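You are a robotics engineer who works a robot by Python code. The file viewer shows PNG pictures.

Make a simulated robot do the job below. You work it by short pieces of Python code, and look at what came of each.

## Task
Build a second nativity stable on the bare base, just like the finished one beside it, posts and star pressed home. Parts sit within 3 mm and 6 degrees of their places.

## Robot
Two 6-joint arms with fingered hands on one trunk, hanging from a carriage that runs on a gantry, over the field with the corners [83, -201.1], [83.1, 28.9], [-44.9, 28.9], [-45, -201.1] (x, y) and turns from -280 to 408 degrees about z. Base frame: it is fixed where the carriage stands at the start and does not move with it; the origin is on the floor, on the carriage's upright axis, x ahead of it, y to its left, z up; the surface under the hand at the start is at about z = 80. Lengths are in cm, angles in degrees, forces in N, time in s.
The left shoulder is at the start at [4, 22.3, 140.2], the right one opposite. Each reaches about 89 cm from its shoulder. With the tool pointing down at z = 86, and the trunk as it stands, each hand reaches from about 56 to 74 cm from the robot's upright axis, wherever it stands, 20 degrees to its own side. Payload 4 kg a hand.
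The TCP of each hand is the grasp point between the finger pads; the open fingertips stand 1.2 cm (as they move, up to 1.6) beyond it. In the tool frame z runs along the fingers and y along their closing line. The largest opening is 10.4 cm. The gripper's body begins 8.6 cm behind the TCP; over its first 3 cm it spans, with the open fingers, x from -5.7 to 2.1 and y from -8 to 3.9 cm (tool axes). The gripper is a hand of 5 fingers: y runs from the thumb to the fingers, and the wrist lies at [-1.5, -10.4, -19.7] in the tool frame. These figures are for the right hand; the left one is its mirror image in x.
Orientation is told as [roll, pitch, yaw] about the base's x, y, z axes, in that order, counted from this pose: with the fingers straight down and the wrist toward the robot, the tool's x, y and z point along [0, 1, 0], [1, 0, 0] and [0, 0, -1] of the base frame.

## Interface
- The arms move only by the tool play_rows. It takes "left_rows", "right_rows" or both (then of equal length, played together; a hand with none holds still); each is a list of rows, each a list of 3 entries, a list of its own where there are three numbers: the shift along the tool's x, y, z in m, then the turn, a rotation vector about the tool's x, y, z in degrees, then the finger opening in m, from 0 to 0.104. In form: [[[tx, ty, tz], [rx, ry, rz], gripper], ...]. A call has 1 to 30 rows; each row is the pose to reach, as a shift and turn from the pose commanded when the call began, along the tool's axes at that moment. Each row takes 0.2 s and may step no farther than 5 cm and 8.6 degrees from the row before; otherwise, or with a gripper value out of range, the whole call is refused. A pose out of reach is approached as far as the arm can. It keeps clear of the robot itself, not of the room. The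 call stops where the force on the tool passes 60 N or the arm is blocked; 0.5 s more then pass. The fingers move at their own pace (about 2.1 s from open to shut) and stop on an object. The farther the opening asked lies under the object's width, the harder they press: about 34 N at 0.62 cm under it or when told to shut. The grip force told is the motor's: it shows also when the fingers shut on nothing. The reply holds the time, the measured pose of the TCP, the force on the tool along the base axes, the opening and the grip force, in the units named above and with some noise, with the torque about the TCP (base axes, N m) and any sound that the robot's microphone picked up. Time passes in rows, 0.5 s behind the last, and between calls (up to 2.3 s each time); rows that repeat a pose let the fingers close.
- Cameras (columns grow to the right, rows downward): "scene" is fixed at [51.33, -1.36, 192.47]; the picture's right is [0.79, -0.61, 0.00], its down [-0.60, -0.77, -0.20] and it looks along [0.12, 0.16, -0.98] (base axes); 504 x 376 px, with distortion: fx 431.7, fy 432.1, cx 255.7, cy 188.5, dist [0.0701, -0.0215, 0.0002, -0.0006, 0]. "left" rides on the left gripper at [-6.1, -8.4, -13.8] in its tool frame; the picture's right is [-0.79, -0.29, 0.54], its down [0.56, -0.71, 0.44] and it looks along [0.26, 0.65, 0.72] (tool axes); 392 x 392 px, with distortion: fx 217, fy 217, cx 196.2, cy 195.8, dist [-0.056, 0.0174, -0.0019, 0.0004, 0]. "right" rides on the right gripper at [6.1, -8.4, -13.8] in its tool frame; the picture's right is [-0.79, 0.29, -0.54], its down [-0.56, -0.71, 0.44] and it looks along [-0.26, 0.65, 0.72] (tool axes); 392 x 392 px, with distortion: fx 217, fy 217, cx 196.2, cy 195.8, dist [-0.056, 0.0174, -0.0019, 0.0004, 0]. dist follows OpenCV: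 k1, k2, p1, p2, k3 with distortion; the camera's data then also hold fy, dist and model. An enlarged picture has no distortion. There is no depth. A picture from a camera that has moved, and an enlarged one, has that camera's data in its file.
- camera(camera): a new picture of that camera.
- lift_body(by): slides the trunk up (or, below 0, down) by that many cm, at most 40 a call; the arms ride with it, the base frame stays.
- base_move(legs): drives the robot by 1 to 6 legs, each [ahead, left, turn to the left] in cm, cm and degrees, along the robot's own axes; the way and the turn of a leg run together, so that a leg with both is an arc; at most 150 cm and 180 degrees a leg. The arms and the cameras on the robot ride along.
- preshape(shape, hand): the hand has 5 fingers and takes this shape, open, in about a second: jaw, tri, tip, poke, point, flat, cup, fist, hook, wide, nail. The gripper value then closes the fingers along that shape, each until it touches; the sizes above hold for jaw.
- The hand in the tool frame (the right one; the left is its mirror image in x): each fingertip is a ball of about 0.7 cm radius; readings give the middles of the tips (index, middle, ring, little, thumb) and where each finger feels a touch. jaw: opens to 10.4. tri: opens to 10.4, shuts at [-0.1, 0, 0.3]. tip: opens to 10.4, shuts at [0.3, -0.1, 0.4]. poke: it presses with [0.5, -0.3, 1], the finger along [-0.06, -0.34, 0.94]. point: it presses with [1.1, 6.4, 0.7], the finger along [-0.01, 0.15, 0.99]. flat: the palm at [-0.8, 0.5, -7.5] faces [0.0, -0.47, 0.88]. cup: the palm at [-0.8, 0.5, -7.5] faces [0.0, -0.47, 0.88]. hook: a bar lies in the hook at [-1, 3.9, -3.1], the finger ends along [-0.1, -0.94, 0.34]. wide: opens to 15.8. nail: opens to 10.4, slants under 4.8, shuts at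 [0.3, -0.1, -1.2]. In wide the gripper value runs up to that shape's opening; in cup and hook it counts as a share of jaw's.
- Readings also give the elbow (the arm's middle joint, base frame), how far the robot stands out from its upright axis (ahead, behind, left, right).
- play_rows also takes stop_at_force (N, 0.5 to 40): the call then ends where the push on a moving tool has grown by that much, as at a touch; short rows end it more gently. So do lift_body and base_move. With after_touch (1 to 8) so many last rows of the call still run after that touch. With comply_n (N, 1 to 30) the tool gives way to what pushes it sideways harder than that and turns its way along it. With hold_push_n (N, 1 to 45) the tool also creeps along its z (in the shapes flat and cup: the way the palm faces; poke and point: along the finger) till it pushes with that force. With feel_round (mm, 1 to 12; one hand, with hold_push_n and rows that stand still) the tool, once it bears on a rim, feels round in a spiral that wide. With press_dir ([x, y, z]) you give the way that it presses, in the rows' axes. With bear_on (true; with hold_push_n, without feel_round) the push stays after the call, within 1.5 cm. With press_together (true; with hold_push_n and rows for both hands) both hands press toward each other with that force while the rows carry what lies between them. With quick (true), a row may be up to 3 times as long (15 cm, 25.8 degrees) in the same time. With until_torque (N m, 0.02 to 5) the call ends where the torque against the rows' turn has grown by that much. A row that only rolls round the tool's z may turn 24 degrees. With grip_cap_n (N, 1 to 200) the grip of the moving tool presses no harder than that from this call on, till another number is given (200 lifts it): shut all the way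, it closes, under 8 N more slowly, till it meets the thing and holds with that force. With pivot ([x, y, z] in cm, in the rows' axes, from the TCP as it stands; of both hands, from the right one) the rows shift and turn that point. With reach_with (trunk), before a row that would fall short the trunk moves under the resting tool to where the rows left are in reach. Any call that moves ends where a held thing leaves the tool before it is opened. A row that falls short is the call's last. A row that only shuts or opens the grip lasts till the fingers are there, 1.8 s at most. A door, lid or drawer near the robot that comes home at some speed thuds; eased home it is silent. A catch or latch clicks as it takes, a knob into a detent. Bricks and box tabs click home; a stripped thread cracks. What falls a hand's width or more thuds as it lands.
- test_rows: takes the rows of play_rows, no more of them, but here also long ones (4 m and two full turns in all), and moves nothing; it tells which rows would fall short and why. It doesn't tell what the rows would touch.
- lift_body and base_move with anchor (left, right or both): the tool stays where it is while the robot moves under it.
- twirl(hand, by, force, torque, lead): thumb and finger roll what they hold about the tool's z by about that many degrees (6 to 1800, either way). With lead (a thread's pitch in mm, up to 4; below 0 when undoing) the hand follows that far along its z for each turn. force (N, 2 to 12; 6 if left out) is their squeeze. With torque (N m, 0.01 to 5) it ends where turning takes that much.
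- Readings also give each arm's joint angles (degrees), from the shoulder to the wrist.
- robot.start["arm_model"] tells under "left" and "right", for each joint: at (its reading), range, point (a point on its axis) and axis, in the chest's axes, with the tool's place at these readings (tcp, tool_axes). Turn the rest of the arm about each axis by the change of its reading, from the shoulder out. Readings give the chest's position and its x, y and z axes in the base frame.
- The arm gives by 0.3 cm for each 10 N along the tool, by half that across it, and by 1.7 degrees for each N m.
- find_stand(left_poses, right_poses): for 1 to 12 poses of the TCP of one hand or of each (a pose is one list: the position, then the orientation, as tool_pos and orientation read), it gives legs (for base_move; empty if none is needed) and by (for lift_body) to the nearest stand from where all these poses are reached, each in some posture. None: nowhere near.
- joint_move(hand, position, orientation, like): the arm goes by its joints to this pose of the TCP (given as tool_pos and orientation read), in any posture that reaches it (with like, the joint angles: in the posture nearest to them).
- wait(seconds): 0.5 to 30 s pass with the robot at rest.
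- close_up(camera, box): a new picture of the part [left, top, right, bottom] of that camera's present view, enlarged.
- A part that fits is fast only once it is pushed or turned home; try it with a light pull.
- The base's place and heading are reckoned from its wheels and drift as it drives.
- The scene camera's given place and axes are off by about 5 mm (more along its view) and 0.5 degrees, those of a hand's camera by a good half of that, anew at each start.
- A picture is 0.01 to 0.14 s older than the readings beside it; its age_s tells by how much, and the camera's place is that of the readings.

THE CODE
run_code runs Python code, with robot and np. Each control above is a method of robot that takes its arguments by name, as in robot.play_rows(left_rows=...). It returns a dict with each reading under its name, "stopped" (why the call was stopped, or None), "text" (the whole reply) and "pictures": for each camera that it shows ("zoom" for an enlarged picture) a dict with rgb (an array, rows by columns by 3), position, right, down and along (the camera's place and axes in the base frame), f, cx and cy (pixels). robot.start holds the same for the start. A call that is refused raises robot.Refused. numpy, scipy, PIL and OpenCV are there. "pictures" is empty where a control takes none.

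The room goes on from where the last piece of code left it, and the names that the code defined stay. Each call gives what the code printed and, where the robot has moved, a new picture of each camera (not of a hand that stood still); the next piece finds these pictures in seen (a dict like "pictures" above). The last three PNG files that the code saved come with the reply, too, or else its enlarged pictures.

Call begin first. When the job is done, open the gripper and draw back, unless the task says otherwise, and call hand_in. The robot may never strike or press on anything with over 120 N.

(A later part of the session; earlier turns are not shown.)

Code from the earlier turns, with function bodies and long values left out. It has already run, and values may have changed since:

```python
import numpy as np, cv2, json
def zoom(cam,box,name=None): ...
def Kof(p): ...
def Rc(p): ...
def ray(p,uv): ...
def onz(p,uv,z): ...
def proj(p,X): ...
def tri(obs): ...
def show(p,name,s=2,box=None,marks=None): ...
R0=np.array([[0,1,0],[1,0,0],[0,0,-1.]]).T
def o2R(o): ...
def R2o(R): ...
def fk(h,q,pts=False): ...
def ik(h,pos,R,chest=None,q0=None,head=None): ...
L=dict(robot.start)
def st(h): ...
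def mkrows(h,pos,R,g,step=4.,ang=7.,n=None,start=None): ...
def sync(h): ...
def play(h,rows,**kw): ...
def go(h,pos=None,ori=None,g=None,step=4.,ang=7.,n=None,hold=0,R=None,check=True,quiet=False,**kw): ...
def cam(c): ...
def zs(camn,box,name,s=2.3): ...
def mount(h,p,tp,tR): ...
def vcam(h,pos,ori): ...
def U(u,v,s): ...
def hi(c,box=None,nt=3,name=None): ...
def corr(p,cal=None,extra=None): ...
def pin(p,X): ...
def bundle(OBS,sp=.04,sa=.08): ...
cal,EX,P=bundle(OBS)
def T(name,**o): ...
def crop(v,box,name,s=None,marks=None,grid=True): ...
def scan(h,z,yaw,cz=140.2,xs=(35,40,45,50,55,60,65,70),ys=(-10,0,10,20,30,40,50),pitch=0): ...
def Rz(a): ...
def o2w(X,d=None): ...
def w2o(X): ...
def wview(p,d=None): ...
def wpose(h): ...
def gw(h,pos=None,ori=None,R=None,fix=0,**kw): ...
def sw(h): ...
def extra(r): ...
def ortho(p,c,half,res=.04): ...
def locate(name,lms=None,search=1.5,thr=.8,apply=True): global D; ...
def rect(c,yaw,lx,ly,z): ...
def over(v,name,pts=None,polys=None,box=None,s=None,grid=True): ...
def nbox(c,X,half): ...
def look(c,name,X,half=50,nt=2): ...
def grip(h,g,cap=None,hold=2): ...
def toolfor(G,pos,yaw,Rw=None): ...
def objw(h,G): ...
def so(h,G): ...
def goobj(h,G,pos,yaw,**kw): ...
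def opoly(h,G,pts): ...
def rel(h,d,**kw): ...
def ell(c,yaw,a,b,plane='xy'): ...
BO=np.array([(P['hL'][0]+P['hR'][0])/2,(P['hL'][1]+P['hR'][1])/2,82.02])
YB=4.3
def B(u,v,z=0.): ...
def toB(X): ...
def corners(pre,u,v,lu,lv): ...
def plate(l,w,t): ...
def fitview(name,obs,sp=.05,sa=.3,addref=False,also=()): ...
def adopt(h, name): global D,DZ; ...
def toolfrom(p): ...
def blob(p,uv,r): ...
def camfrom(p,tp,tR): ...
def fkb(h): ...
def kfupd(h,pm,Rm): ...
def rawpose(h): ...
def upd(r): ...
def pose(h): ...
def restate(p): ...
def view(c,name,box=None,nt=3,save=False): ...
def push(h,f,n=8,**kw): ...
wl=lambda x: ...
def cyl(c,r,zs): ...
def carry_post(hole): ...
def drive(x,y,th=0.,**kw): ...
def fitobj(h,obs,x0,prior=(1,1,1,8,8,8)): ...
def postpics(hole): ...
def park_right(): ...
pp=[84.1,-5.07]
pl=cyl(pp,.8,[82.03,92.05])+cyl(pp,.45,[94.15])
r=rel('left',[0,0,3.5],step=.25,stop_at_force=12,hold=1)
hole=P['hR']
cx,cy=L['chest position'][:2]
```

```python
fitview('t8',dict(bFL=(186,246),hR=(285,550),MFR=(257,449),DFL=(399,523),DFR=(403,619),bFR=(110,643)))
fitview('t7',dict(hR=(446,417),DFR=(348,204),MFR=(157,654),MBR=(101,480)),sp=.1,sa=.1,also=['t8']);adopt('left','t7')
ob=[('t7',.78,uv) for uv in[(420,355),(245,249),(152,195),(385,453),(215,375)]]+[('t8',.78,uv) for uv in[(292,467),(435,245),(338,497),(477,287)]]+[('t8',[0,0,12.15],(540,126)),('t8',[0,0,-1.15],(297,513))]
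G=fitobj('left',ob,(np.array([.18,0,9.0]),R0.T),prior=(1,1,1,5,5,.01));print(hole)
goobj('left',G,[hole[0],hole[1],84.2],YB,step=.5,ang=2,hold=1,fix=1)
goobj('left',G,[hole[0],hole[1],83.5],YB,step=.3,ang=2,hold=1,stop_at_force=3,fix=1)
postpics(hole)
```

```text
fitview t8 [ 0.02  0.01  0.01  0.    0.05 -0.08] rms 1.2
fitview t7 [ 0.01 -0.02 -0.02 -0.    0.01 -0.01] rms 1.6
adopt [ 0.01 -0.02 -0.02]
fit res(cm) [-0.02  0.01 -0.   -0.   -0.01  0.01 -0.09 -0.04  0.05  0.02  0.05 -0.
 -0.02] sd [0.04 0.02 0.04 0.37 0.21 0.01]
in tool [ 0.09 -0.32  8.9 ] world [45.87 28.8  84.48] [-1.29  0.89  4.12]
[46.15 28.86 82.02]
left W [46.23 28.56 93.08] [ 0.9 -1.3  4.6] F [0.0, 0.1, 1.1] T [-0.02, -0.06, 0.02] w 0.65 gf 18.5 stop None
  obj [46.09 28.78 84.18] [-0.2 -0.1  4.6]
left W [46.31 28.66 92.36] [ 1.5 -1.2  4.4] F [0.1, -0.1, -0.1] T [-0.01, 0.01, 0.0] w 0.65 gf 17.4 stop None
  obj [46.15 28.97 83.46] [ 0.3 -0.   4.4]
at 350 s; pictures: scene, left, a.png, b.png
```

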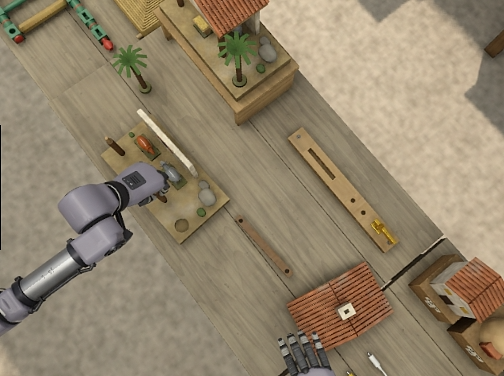

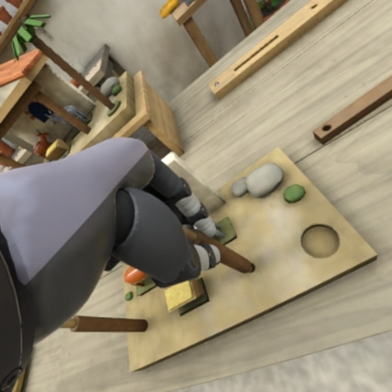

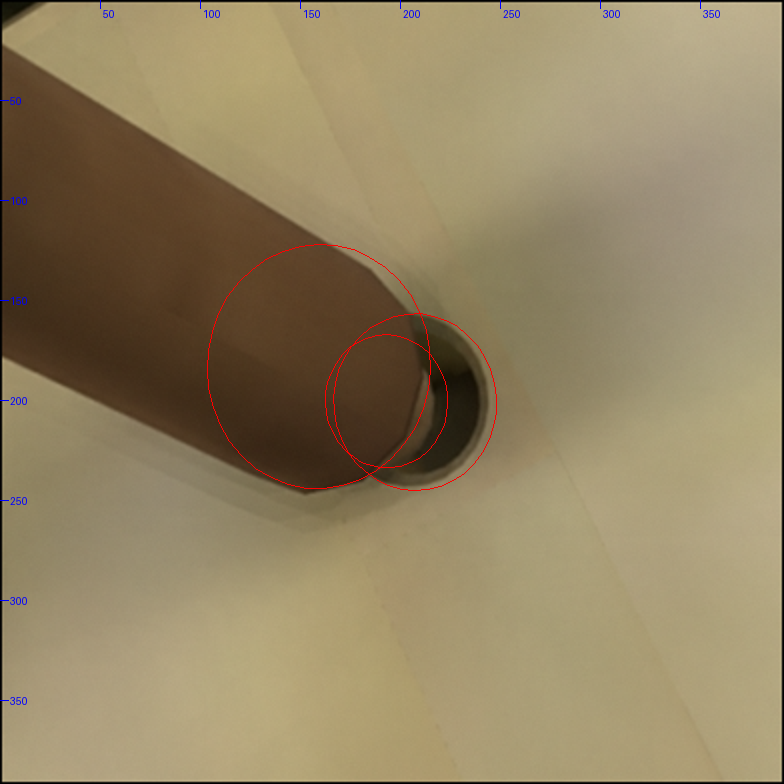

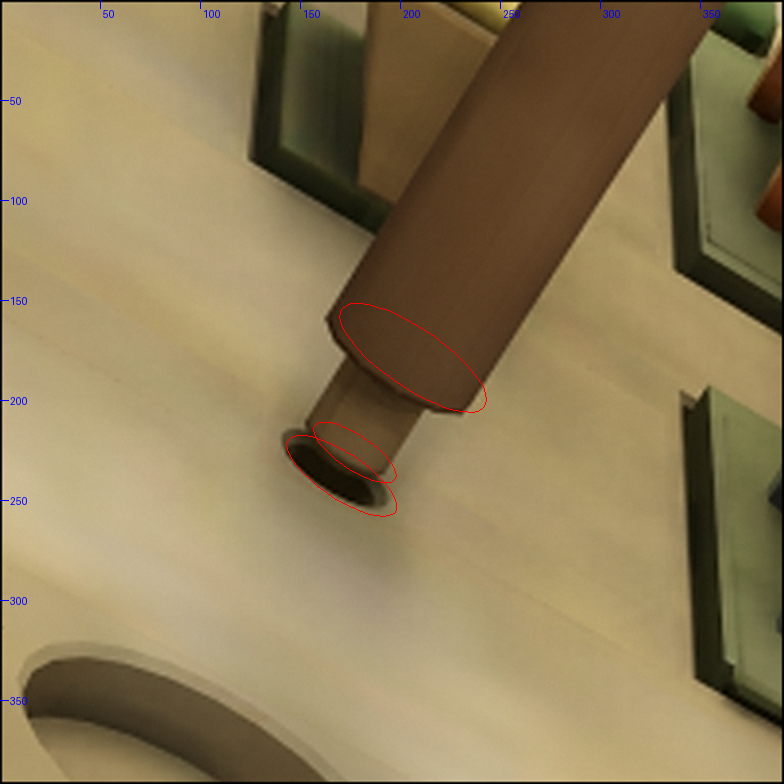

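```python
rel('left',[0.02,-.15,-.05],n=1,hold=1);so('left',G)
r=rel('left',[0,0,-1.6],step=.12,stop_at_force=4);so('left',G);extra(r)
postpics(hole)
if objw('left',G)[0][2]<82.4:
    push('left',16,10,comply_n=2);so('left',G)
    push('left',1,10,comply_n=2);so('left',G)
    for i in range(2):
        r=rel('left',[0,0,.5],step=.06,stop_at_force=3.5);so('left',G)
    postpics(hole)
```

```text
left W [46.4  28.45 92.4 ] [ 1.4 -1.3  4.4] F [-0.2, -0.2, 0.2] T [0.01, -0.02, 0.03] w 0.65 gf 18.3 stop None
  obj [46.26 28.76 83.5 ] [ 0.3 -0.1  4.4]
left W [46.27 28.49 91.09] [ 1.5 -1.2  4.4] F [-0.8, 1.7, 1.4] T [0.04, -0.02, 0.01] w 0.7 gf 18.5 stop stopped in row 14 (left hand): the force on the tool changed by as much as was asked; the commanded pose now lies on the row's line, as far along as the tool got
  obj [46.11 28.8  82.2 ] [ 0.3 -0.   4.4]
    left_fingertips: [[-0.57, 0.75, 0.28], [1.06, 0.77, 0.24], [2.71, -0.42, -6.61], [4.36, -0.74, -7.0], [-0.1, -1.29, 0.29]]
    left_touch: [[-0.29, 0.4, 0.32], [0.76, 0.63, 0.5], -, -, [0.11, -0.89, 0.26]]
    left joints allow a turn about the tool's z of: [150.0, -160.0]
    heard: snap
    stops so far: 2
    stopped in row 14 (left hand): the force on the tool changed by as much as was asked; the commanded pose now lies on the row's line, as far along as the tool got
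left W [46.39 28.55 90.93] [ 1.6 -1.8  4.4] F [-3.4, -0.6, 16.8] T [0.06, 0.06, 0.07] w 0.89 gf 18.1 stop None
    left_mean force: [-3.52, 0.0, 13.81]
    left_fingertips: [[-0.62, 0.59, 0.18], [1.06, 0.77, 0.24], [2.71, -0.42, -6.61], [4.36, -0.74, -7.0], [-0.09, -1.36, 0.27]]
    left_touch: [[-0.28, 0.29, 0.21], [0.67, 0.46, 0.42], -, -, [0.08, -0.94, 0.27]]
    right_mean force: [-0.07, 0.0, -0.04]
    left joints allow a turn about the tool's z of: [170.0, -160.0]
    stops so far: 2
  obj [46.32 28.88 82.03] [ 0.4 -0.6  4.5]
left W [46.22 28.62 91.  ] [ 1.6 -1.4  4.5] F [2.6, 2.5, 1.7] T [0.04, -0.03, 0.03] w 0.84 gf 17.9 stop None
    left_mean force: [1.52, 1.98, 2.3]
    left_fingertips: [[-0.58, 0.73, 0.3], [0.98, 0.79, 0.4], [2.71, -0.42, -6.61], [4.36, -0.74, -7.0], [-0.17, -1.33, 0.16]]
    left_touch: [[-0.23, 0.39, 0.3], [0.71, 0.69, 0.41], -, -, [0.07, -0.83, 0.24]]
    right_mean force: [0.01, -0.07, 0.04]
    left joints allow a turn about the tool's z of: [150.0, -160.0]
    stops so far: 2
  obj [46.08 28.95 82.11] [ 0.4 -0.2  4.5]
left W [46.25 28.58 91.06] [ 1.5 -1.4  4.5] F [2.6, 2.6, -1.6] T [0.03, -0.03, 0.04] w 0.83 gf 17.9 stop stopped in row 4 (left hand): the force on the tool changed by as much as was asked; the commanded pose now lies on the row's line, as far along as the tool got
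  obj [46.13 28.89 82.16] [ 0.3 -0.2  4.5]
left W [46.2  28.56 91.05] [ 1.5 -1.4  4.5] F [2.1, 1.1, -0.9] T [0.02, 0.0, 0.06] w 0.8 gf 17.3 stop stopped in row 4 (left hand): the force on the tool changed by as much as was asked; the commanded pose now lies on the row's line, as far along as the tool got
  obj [46.07 28.87 82.15] [ 0.3 -0.1  4.5]
at 361 s; pictures: scene, left, a.png, b.png
```

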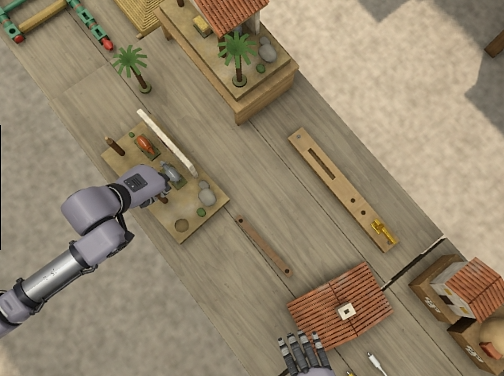

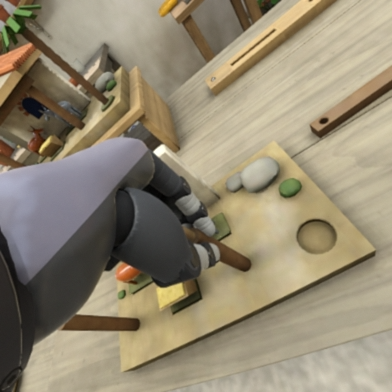

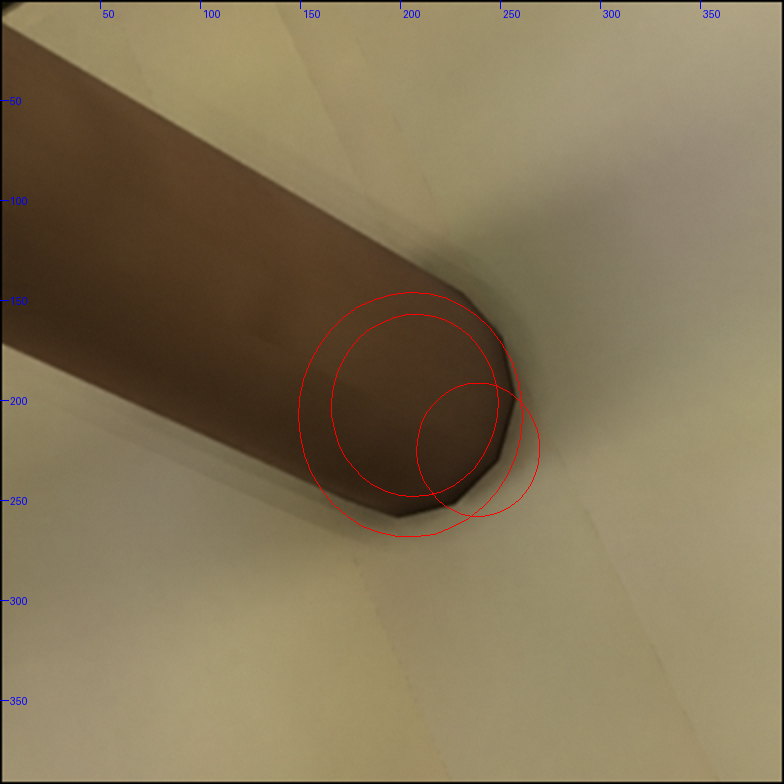

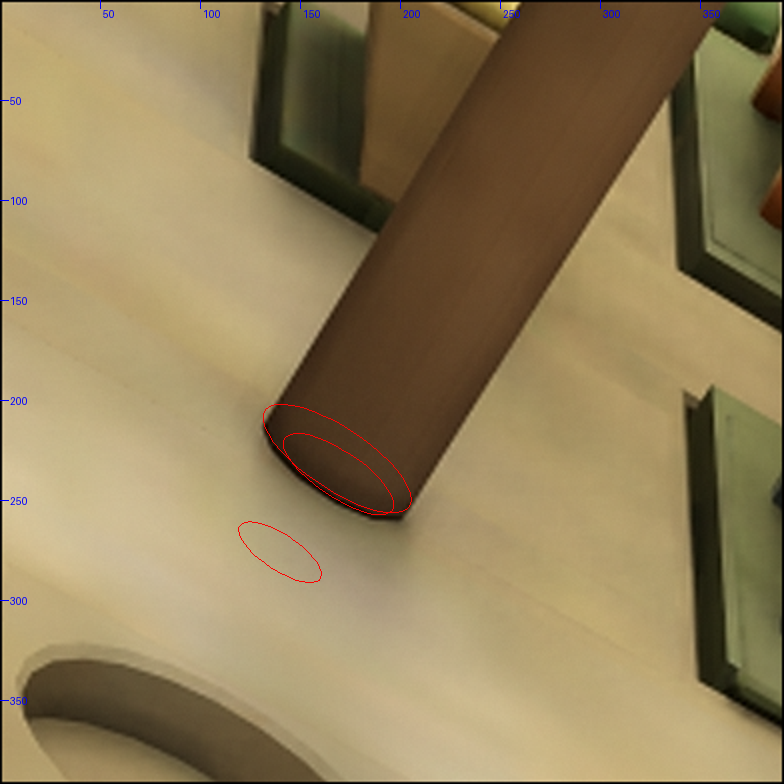

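```python
grip('left',.032,hold=1)
rel('left',[0,0,5],step=.7,stop_at_force=4);gw('left',[46,36,103],[0,0,0]);gw('left',[47,46,103],[0,0,-15],hold=1)
view('left','t5',[150,120,392,392],3);locate('t5',lms=['bBR','bFL','bFR','dFL','dFR','oFR','oFL','mFR'],thr=.7)
look('right','t8',[45.5,37,90],45,2)
pl=cyl(P['hL'],.8,[82.03,92.02])+cyl(P['hL'],.45,[94.15])+cyl(P['hR'],.8,[82.03,92.02])+cyl(P['hR'],.45,[94.15])
over('t5','a.png',polys=pl);over('t8','b.png',polys=pl)
```

```text
left W [46.17 28.51 91.06] [ 1.4 -1.3  4.5] F [0.2, -0.6, 0.0] T [0.03, 0.0, 0.0] w 3.05 gf 0.0 stop None
    left_mean force: [0.69, 0.75, -0.04]
    left_fingertips: [[-0.74, 2.29, 0.41], [1.07, 2.25, 0.24], [2.63, -0.71, -5.43], [4.21, -1.03, -6.21], [0.03, -2.39, 0.29]]
    right_mean force: [0.2, 0.03, -0.1]
    left joints allow a turn about the tool's z of: [150.0, -160.0]
    stops so far: 2
left W [46.09 28.51 96.13] [ 1.4 -1.3  4.4] F [-0.4, 0.1, -0.3] T [0.01, 0.0, 0.0] w 3.05 gf 0.0 stop None
left W [ 45.96  35.86 103.04] [-0.1  0.1 -0.1] F [0.4, 0.8, 0.5] T [0.0, 0.01, 0.02] w 3.05 gf 0.0 stop None
left W [ 46.9   46.06 102.92] [ -0.   -0.2 -14.9] F [-0.4, -0.5, 0.2] T [0.0, -0.04, 0.02] w 3.01 gf 0.0 stop None
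locate t5 D [-0.08  0.1  -0.03] bFL:0.06 dFL:0.06 dFR:0.02 oFR:0.02 oFL:1.65 mFR:0.02
at 368 s; pictures: scene, left, a.png, b.png
```

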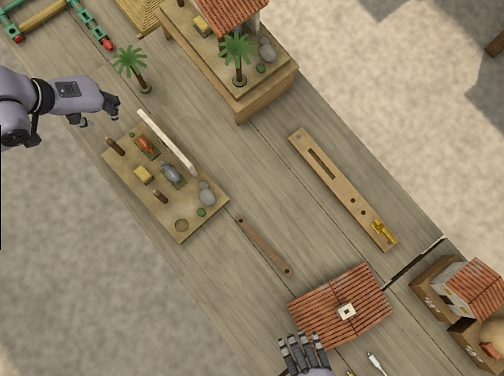

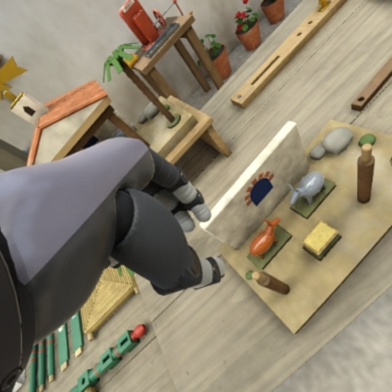

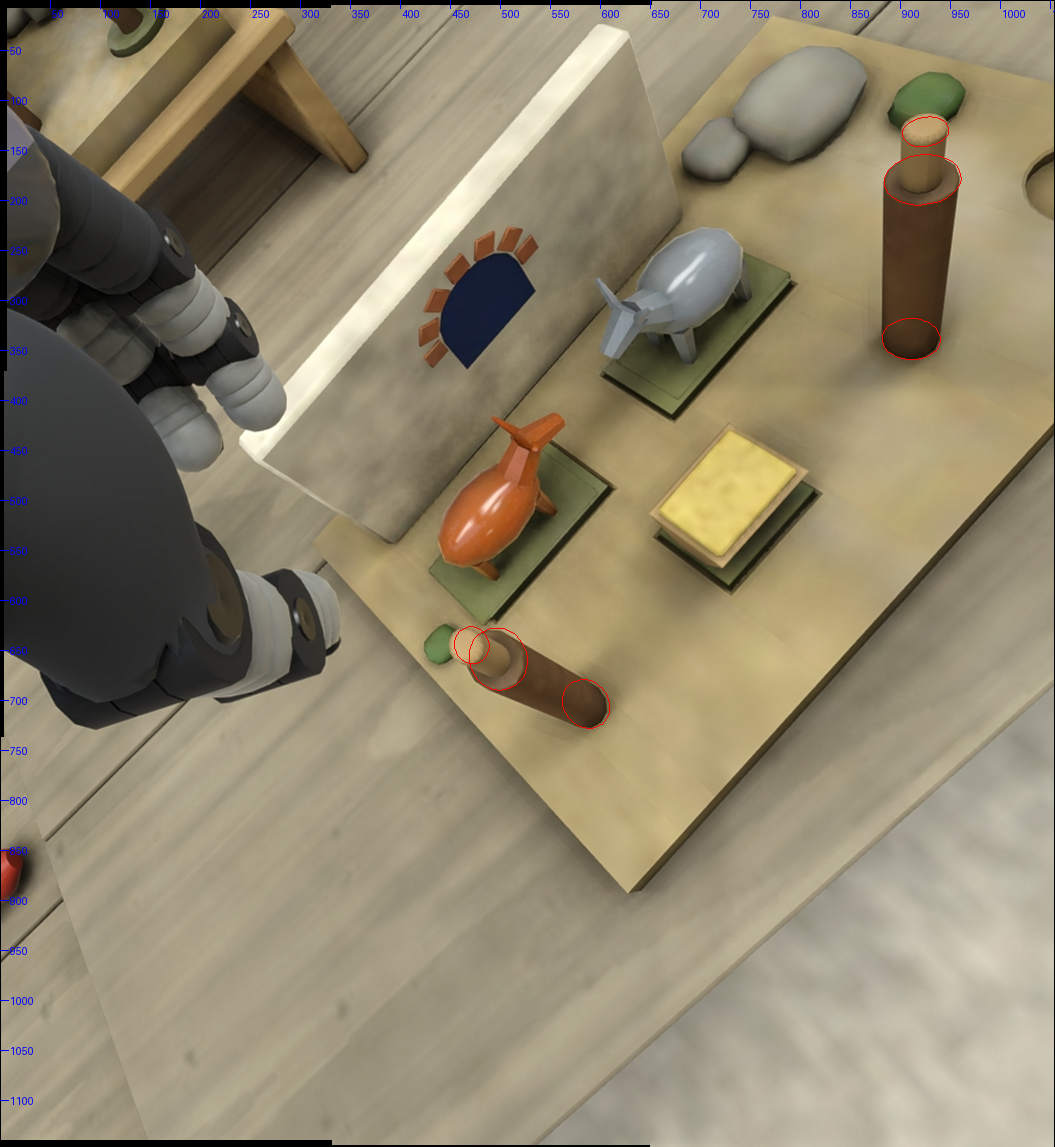

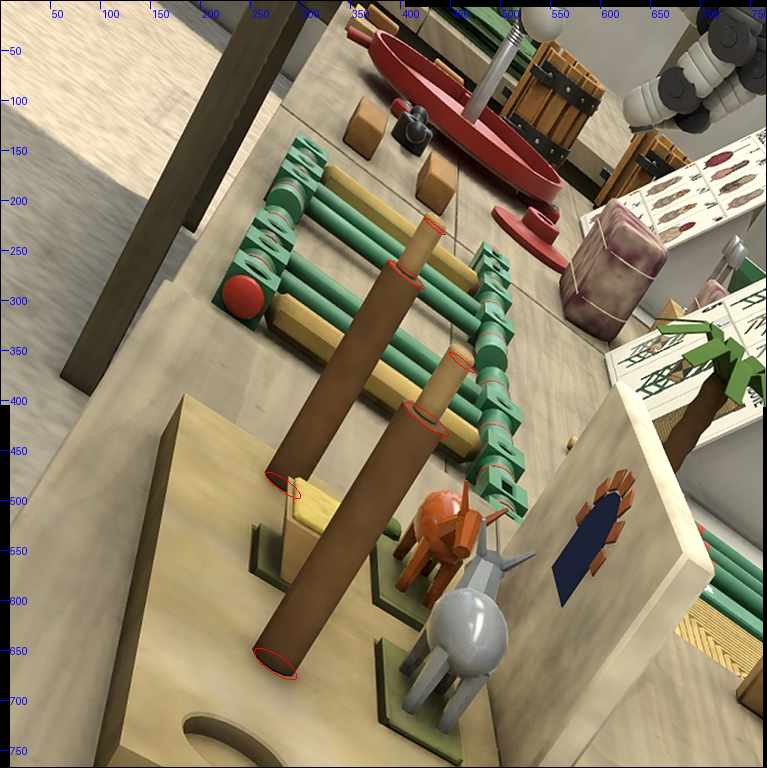

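```python
gw('left',[50,30,103],[0,0,4.3],g=.034)
drive(7,-23)
cb=np.array([58.85,4.1]);yb=4.3
gw('left',[cb[0]+.1,cb[1]-.1,88],[0,0,yb],fix=1)
view('left','t5',[130,150,392,392],3)
over('t5','a.png',polys=[rect(cb,yb,1.8,20,81.4)])
```

```text
left W [ 50.06  29.99 102.81] [0.4 0.3 4.4] F [-0.6, -0.6, -0.3] T [-0.03, -0.01, 0.02] w 3.07 gf 0.0 stop None
drive [6.99, -23.56, -0.2] [7.07, -23.03, 147.11] [1.0, 0.0014, 0.0] None
left W [58.96  4.05 87.86] [ 0.1 -0.1  4.1] F [-0.6, -0.9, 0.1] T [0.0, 0.02, -0.02] w 3.08 gf 0.1 stop None
at 374 s; pictures: scene, right, left, a.png
```

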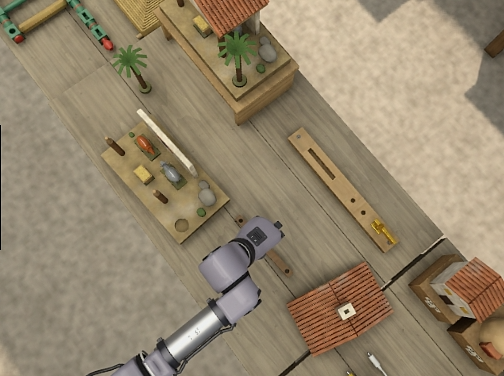

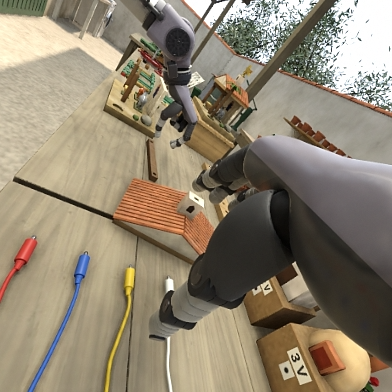

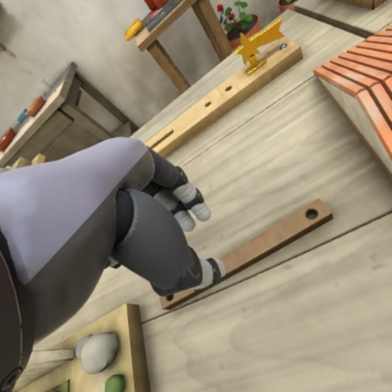

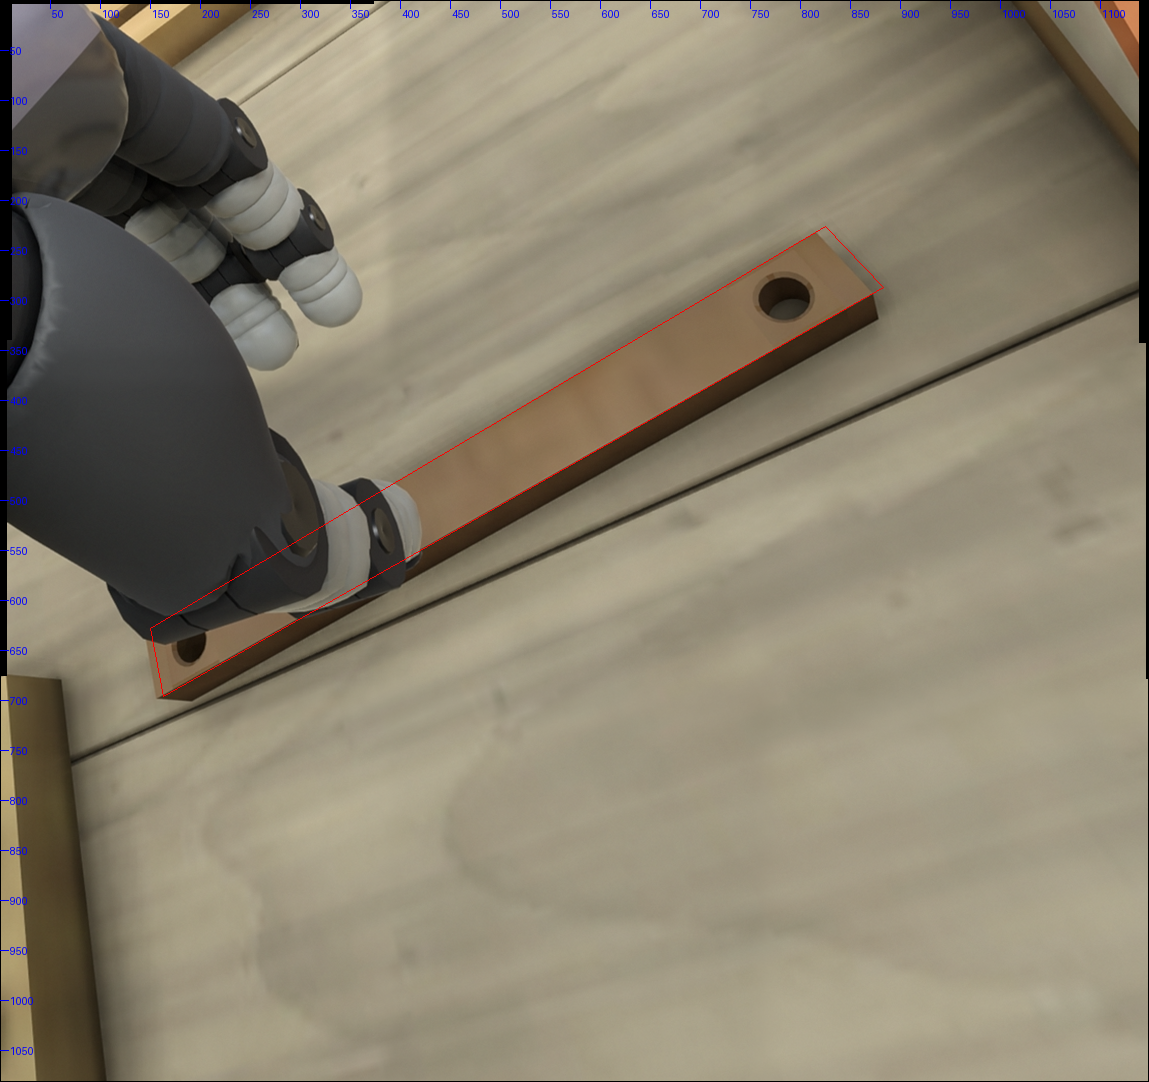

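```python
gw('left',[58.95,4.2,83.5],[0,0,yb],step=1.5,stop_at_force=4,fix=1)
r=gw('left',[58.95,4.2,81.2],[0,0,yb],step=.3,stop_at_force=3)
grip('left',0.0,16)
r=rel('left',[0,0,3],step=.6,hold=1)
gw('left',[55,4.2,100],[0,0,yb],step=2)
assert L['left_width']>1
drive(1,8)
gw('left',[BO[0]+.2,BO[1]-.1,100],[0,0,4.3],step=2)
cx,cy=L['chest position'][:2]
gw('right',[56,cy-15,102],[0,-22,85],hold=1)
gw('left',[BO[0]+.2,BO[1]-.1,96.6],[0,0,4.3],step=.7,stop_at_force=3,hold=1,fix=1)
view('left','t5',[100,140,360,392],3);look('right','t8',[BO[0],BO[1],93],40,2)
P['pL']=np.r_[P['hL'][:2],94.27];P['pR']=np.r_[P['hR'][:2],94.27]
pl=cyl(P['hL'],.8,[82.03,92.02])+cyl(P['hL'],.45,[94.2])+cyl(P['hR'],.8,[82.03,92.02])+cyl(P['hR'],.45,[94.2])
over('t5','a.png',polys=pl);over('t8','b.png',polys=pl)
```

```text
left W [58.91  4.22 83.64] [ 0.2 -0.1  4. ] F [-0.6, -0.9, 0.2] T [0.03, 0.0, 0.0] w 3.08 gf 0.0 stop None
left W [59.03  4.14 81.31] [-0.3  0.3  4.5] F [-1.0, -0.8, 0.5] T [-0.02, -0.02, 0.02] w 3.38 gf 0.1 stop stopped in row 9 (left hand): the force on the tool changed by as much as was asked; the commanded pose now lies on the row's line, as far along as the tool got
left W [59.03  4.27 81.32] [-0.2  0.3  4.5] F [0.8, 0.2, 0.4] T [-0.01, -0.01, 0.01] w 0.94 gf 16.0 stop None
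    left_mean force: [-0.31, -0.1, 1.18]
    left_fingertips: [[-0.59, 1.21, 0.46], [1.01, 1.17, 0.4], [2.57, -0.73, -6.04], [4.2, -1.03, -6.65], [-0.03, -1.47, 0.32]]
    left_touch: [[-0.73, 0.76, 0.38], [0.96, 0.71, 0.43], -, -, [-0.05, -1.09, 0.28]]
    right_mean force: [-0.07, 0.0, 0.14]
    left joints allow a turn about the tool's z of: [70.0, -80.0]
    stops so far: 2
left W [59.05  4.24 84.21] [-0.2  0.3  4.5] F [-0.4, -1.0, -0.7] T [-0.01, -0.02, -0.03] w 0.94 gf 16.2 stop None
left W [ 54.74   4.17 100.07] [-0.2 -0.1  4.3] F [-0.2, 0.3, 0.5] T [-0.01, -0.01, 0.02] w 0.95 gf 16.1 stop None
Traceback (most recent call last):
  File "code78", line 7, in <module>
    assert L['left_width']>1
           ^^^^^^^^^^^^^^^^^
AssertionError
at 384 s; pictures: scene, left
```

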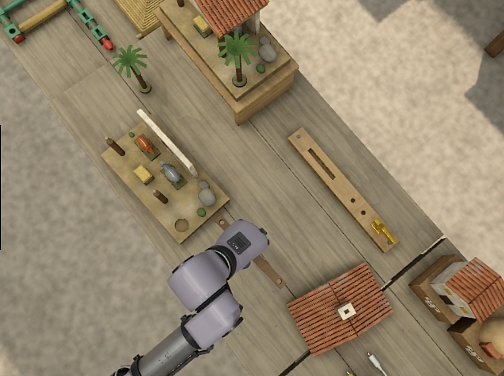

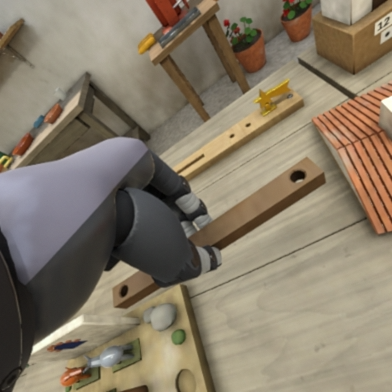

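```python
drive(1,8)
gw('left',[BO[0]+.2,BO[1]-.1,100],[0,0,4.3],step=2)
cx,cy=L['chest position'][:2]
gw('right',[56,cy-15,102],[0,-22,85],hold=1)
gw('left',[BO[0]+.2,BO[1]-.1,96.6],[0,0,4.3],step=.7,stop_at_force=3,hold=1,fix=1)
view('left','t5',[100,140,360,392],3);look('right','t8',[BO[0],BO[1],93],40,2)
P['pL']=np.r_[P['hL'][:2],94.27];P['pR']=np.r_[P['hR'][:2],94.27]
pl=cyl(P['hL'],.8,[82.03,92.02])+cyl(P['hL'],.45,[94.2])+cyl(P['hR'],.8,[82.03,92.02])+cyl(P['hR'],.45,[94.2])
over('t5','a.png',polys=pl);over('t8','b.png',polys=pl)
```

```text
drive [1.3, 7.76, -0.3] [1.23, 7.85, 147.03] [1.0, -0.0089, -0.0001] None
left W [45.72 37.31 99.98] [-0.2 -0.   4.2] F [0.6, 1.0, -0.8] T [0.02, 0.03, 0.01] w 0.95 gf 15.9 stop None
right W [ 55.83  -6.94 102.14] [ -0.2 -22.2  85. ] F [-0.5, -1.0, 0.2] T [0.0, 0.03, -0.01] w 10.38 gf 0.0 stop None
left W [45.77 37.38 96.56] [-0.2  0.   4.1] F [0.4, 0.9, -0.1] T [-0.01, 0.02, 0.02] w 0.95 gf 15.6 stop None
at 391 s; pictures: scene, right, left, a.png, b.png
```

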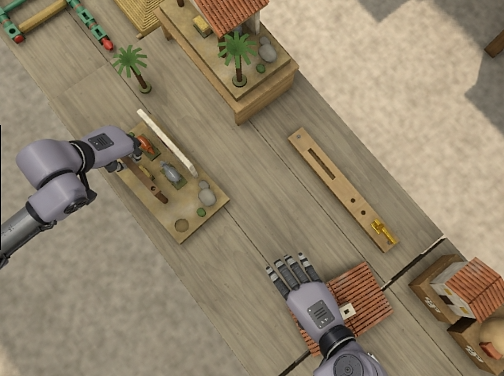

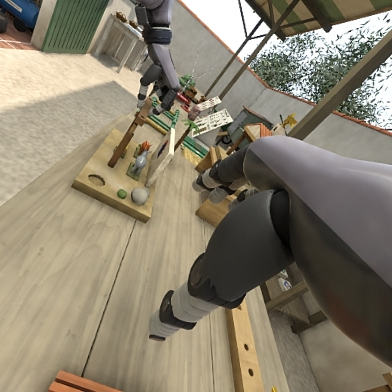

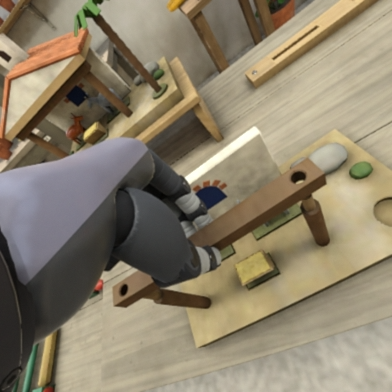

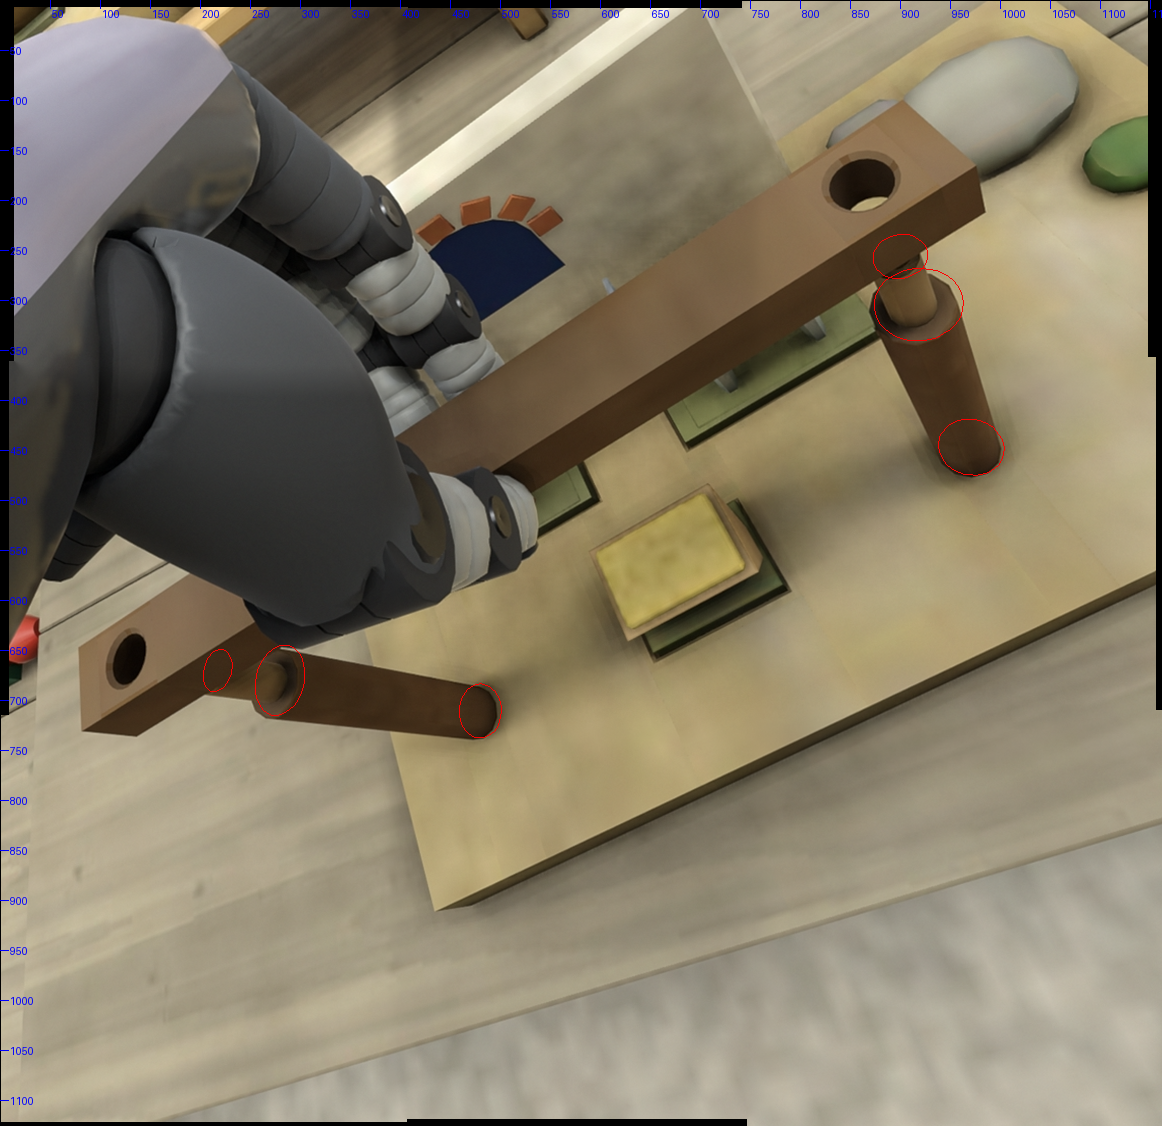

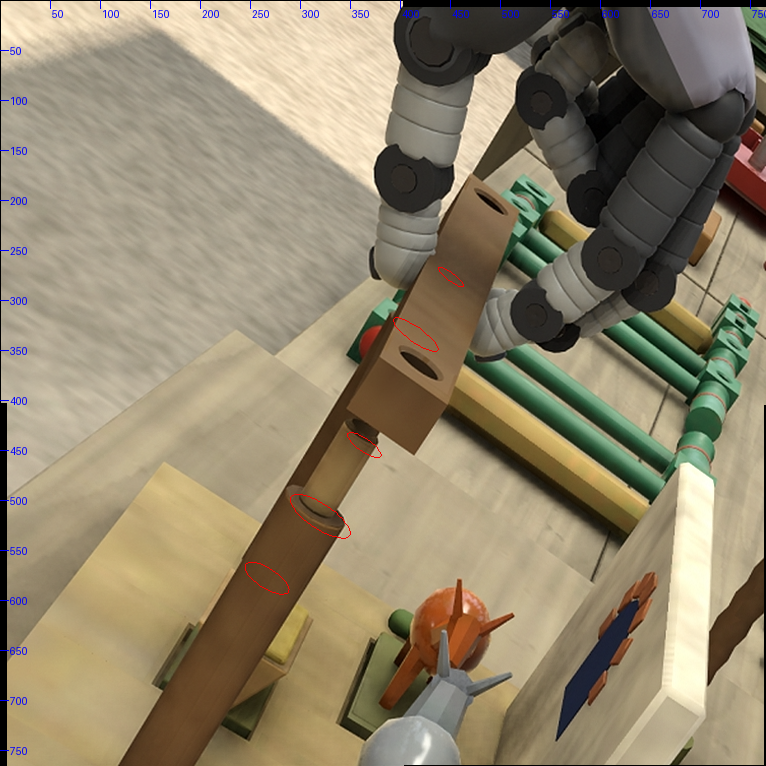

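```python
P['qL']=np.r_[P['hL'][:2],92.02];P['qR']=np.r_[P['hR'][:2],92.02]
fitview('t8',dict(qR=(316,508),bFL=(164,462),MFR=(152,685),MBR=(249,739),OFR=(337,724),OFL=(370,641)))
fitview('t5',dict(qR=(915,308),qL=(276,683),hR=(968,449),hL=(477,712),bFL=(434,911),MFR=(792,592),MFL=(655,662),DFL=(688,451),OFR=(601,502)),sp=.1,sa=.15,also=['t8']);adopt('left','t5')
a,b,c_=.9,10.0,1.4
ob=[('t5',[0,-8.59,c_],(861,182)),('t5',[0,8.59,c_],(126,657)),('t5',[a,-b,c_],(903,99)),('t5',[-a,-b,c_],(976,165)),('t5',[-a,-b,0],(985,212)),('t5',[a,b,c_],(78,648)),('t5',[-a,b,c_],(82,730)),('t5',[-a,b,0],(137,736)),
('t8',[0,-8.59,c_],(421,363)),('t8',[0,8.59,c_],(490,202)),('t8',[-a,-b,c_],(380,363)),('t8',[a,-b,c_],(449,401)),('t8',[-a,-b,0],(346,408)),('t8',[a,-b,0],(414,455)),('t8',[-a,b,c_],(470,176))]
G=fitobj('left',ob,(np.array([.1,-.15,1.3]),R0.T));print(BO)
goobj('left',G,[BO[0],BO[1],95.0],YB,step=.4,ang=1.5,hold=1,fix=2)
goobj('left',G,[BO[0],BO[1],94.5],YB,step=.2,ang=1.5,hold=1,stop_at_force=2.5)
def beampics():
    view('left','t5',[100,140,360,392],3);look('right','t8',P['pR'],14,1)
    pl=cyl(P['hL'],.8,[92.02])+cyl(P['hR'],.8,[92.02])+[opoly('left',G,ell([0,s*8.59,1.4],0,.6,.6)) for s in(1,-1)]
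    over('t5','a.png',polys=pl);over('t8','b.png',polys=pl,s=2)
beampics()
```

```text
fitview t8 [ 0.02 -0.01 -0.01 -0.15  0.08  0.01] rms 2.0
fitview t5 [ 0.06 -0.05 -0.02 -0.03  0.12 -0.05] rms 1.0
adopt [ 0.05 -0.07 -0.04]
fit res(cm) [-0.    0.04  0.04  0.02  0.01  0.05  0.03  0.06  0.   -0.01  0.03 -0.02
  0.03  0.03 -0.06 -0.01  0.03  0.04  0.04  0.01 -0.   -0.12  0.    0.12
  0.09 -0.01  0.11 -0.03  0.01 -0.09] sd [0.01 0.02 0.02 0.09 0.76 0.07]
in tool [ 0.16 -0.11  1.28] world [45.69 37.46 95.3 ] [0.56 0.09 5.16]
[45.51 37.42 82.02]
left W [45.59 37.41 96.28] [-0.4 -0.4  3.6] F [-0.2, -0.3, -0.2] T [-0.02, 0.0, 0.02] w 0.99 gf 16.1 stop None
  obj [45.48 37.56 95.  ] [ 0.3 -0.3  4.6]
left W [45.64 37.24 95.83] [-0.8  0.   3.1] F [0.3, 0.3, -0.8] T [-0.04, -0.01, -0.01] w 0.99 gf 16.2 stop None
  obj [45.53 37.38 94.56] [-0.1  0.1  4.1]
at 394 s; pictures: scene, left, a.png, b.png
```

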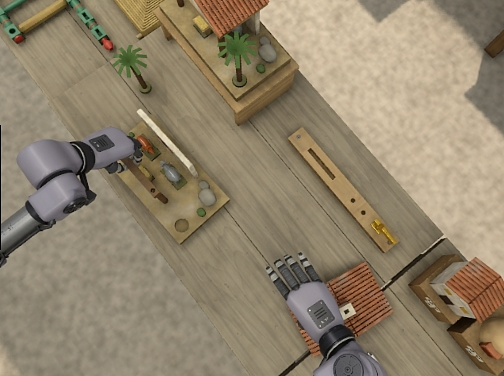

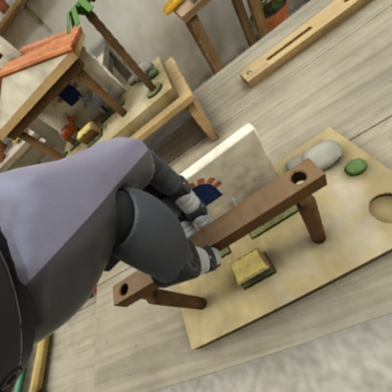

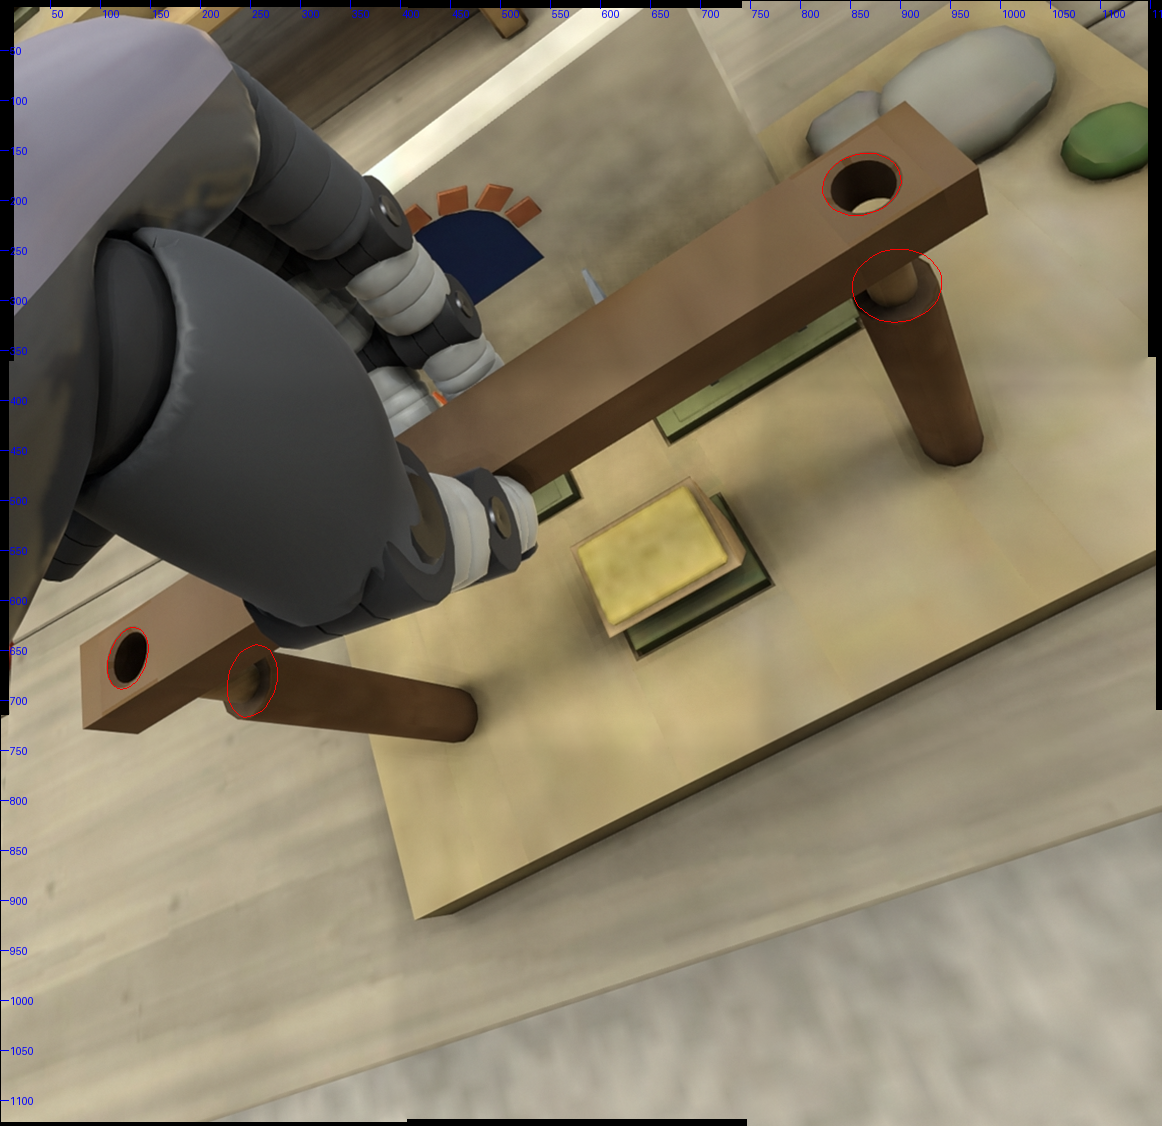

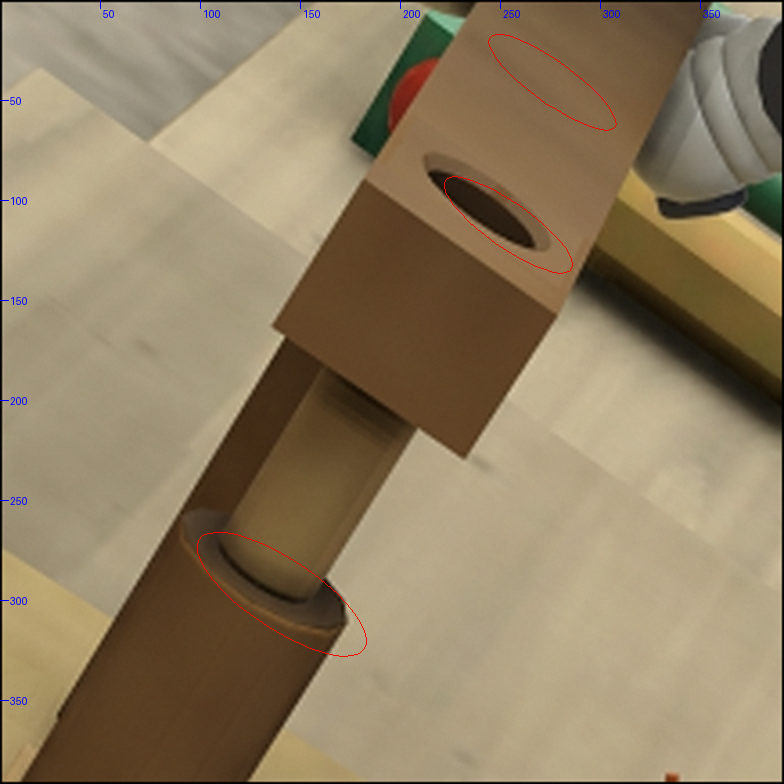

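```python
r=goobj('left',G,[BO[0],BO[1],91.8],YB,step=.12,stop_at_force=3);extra(r)
beampics()
```

```text
left W [45.65 37.27 95.61] [-0.7  0.   3.2] F [0.4, 1.2, -0.6] T [0.03, 0.0, 0.03] w 1.0 gf 16.5 stop stopped in row 4 (left hand): the force on the tool changed by as much as was asked; the commanded pose now lies on the row's line, as far along as the tool got
  obj [45.54 37.41 94.33] [0.  0.1 4.2]
    left_fingertips: [[-0.67, 1.11, 0.43], [1.04, 1.04, 0.37], [2.66, -0.36, -6.49], [4.25, -0.71, -7.1], [0.0, -1.62, 0.33]]
    left_touch: [[-0.66, 0.67, 0.49], [1.04, 0.73, 0.4], -, -, [0.01, -1.11, 0.4]]
    left joints allow a turn about the tool's z of: [120.0, -130.0]
    stops so far: 2
    stopped in row 4 (left hand): the force on the tool changed by as much as was asked; the commanded pose now lies on the row's line, as far along as the tool got
at 395 s; pictures: scene, a.png, b.png
```

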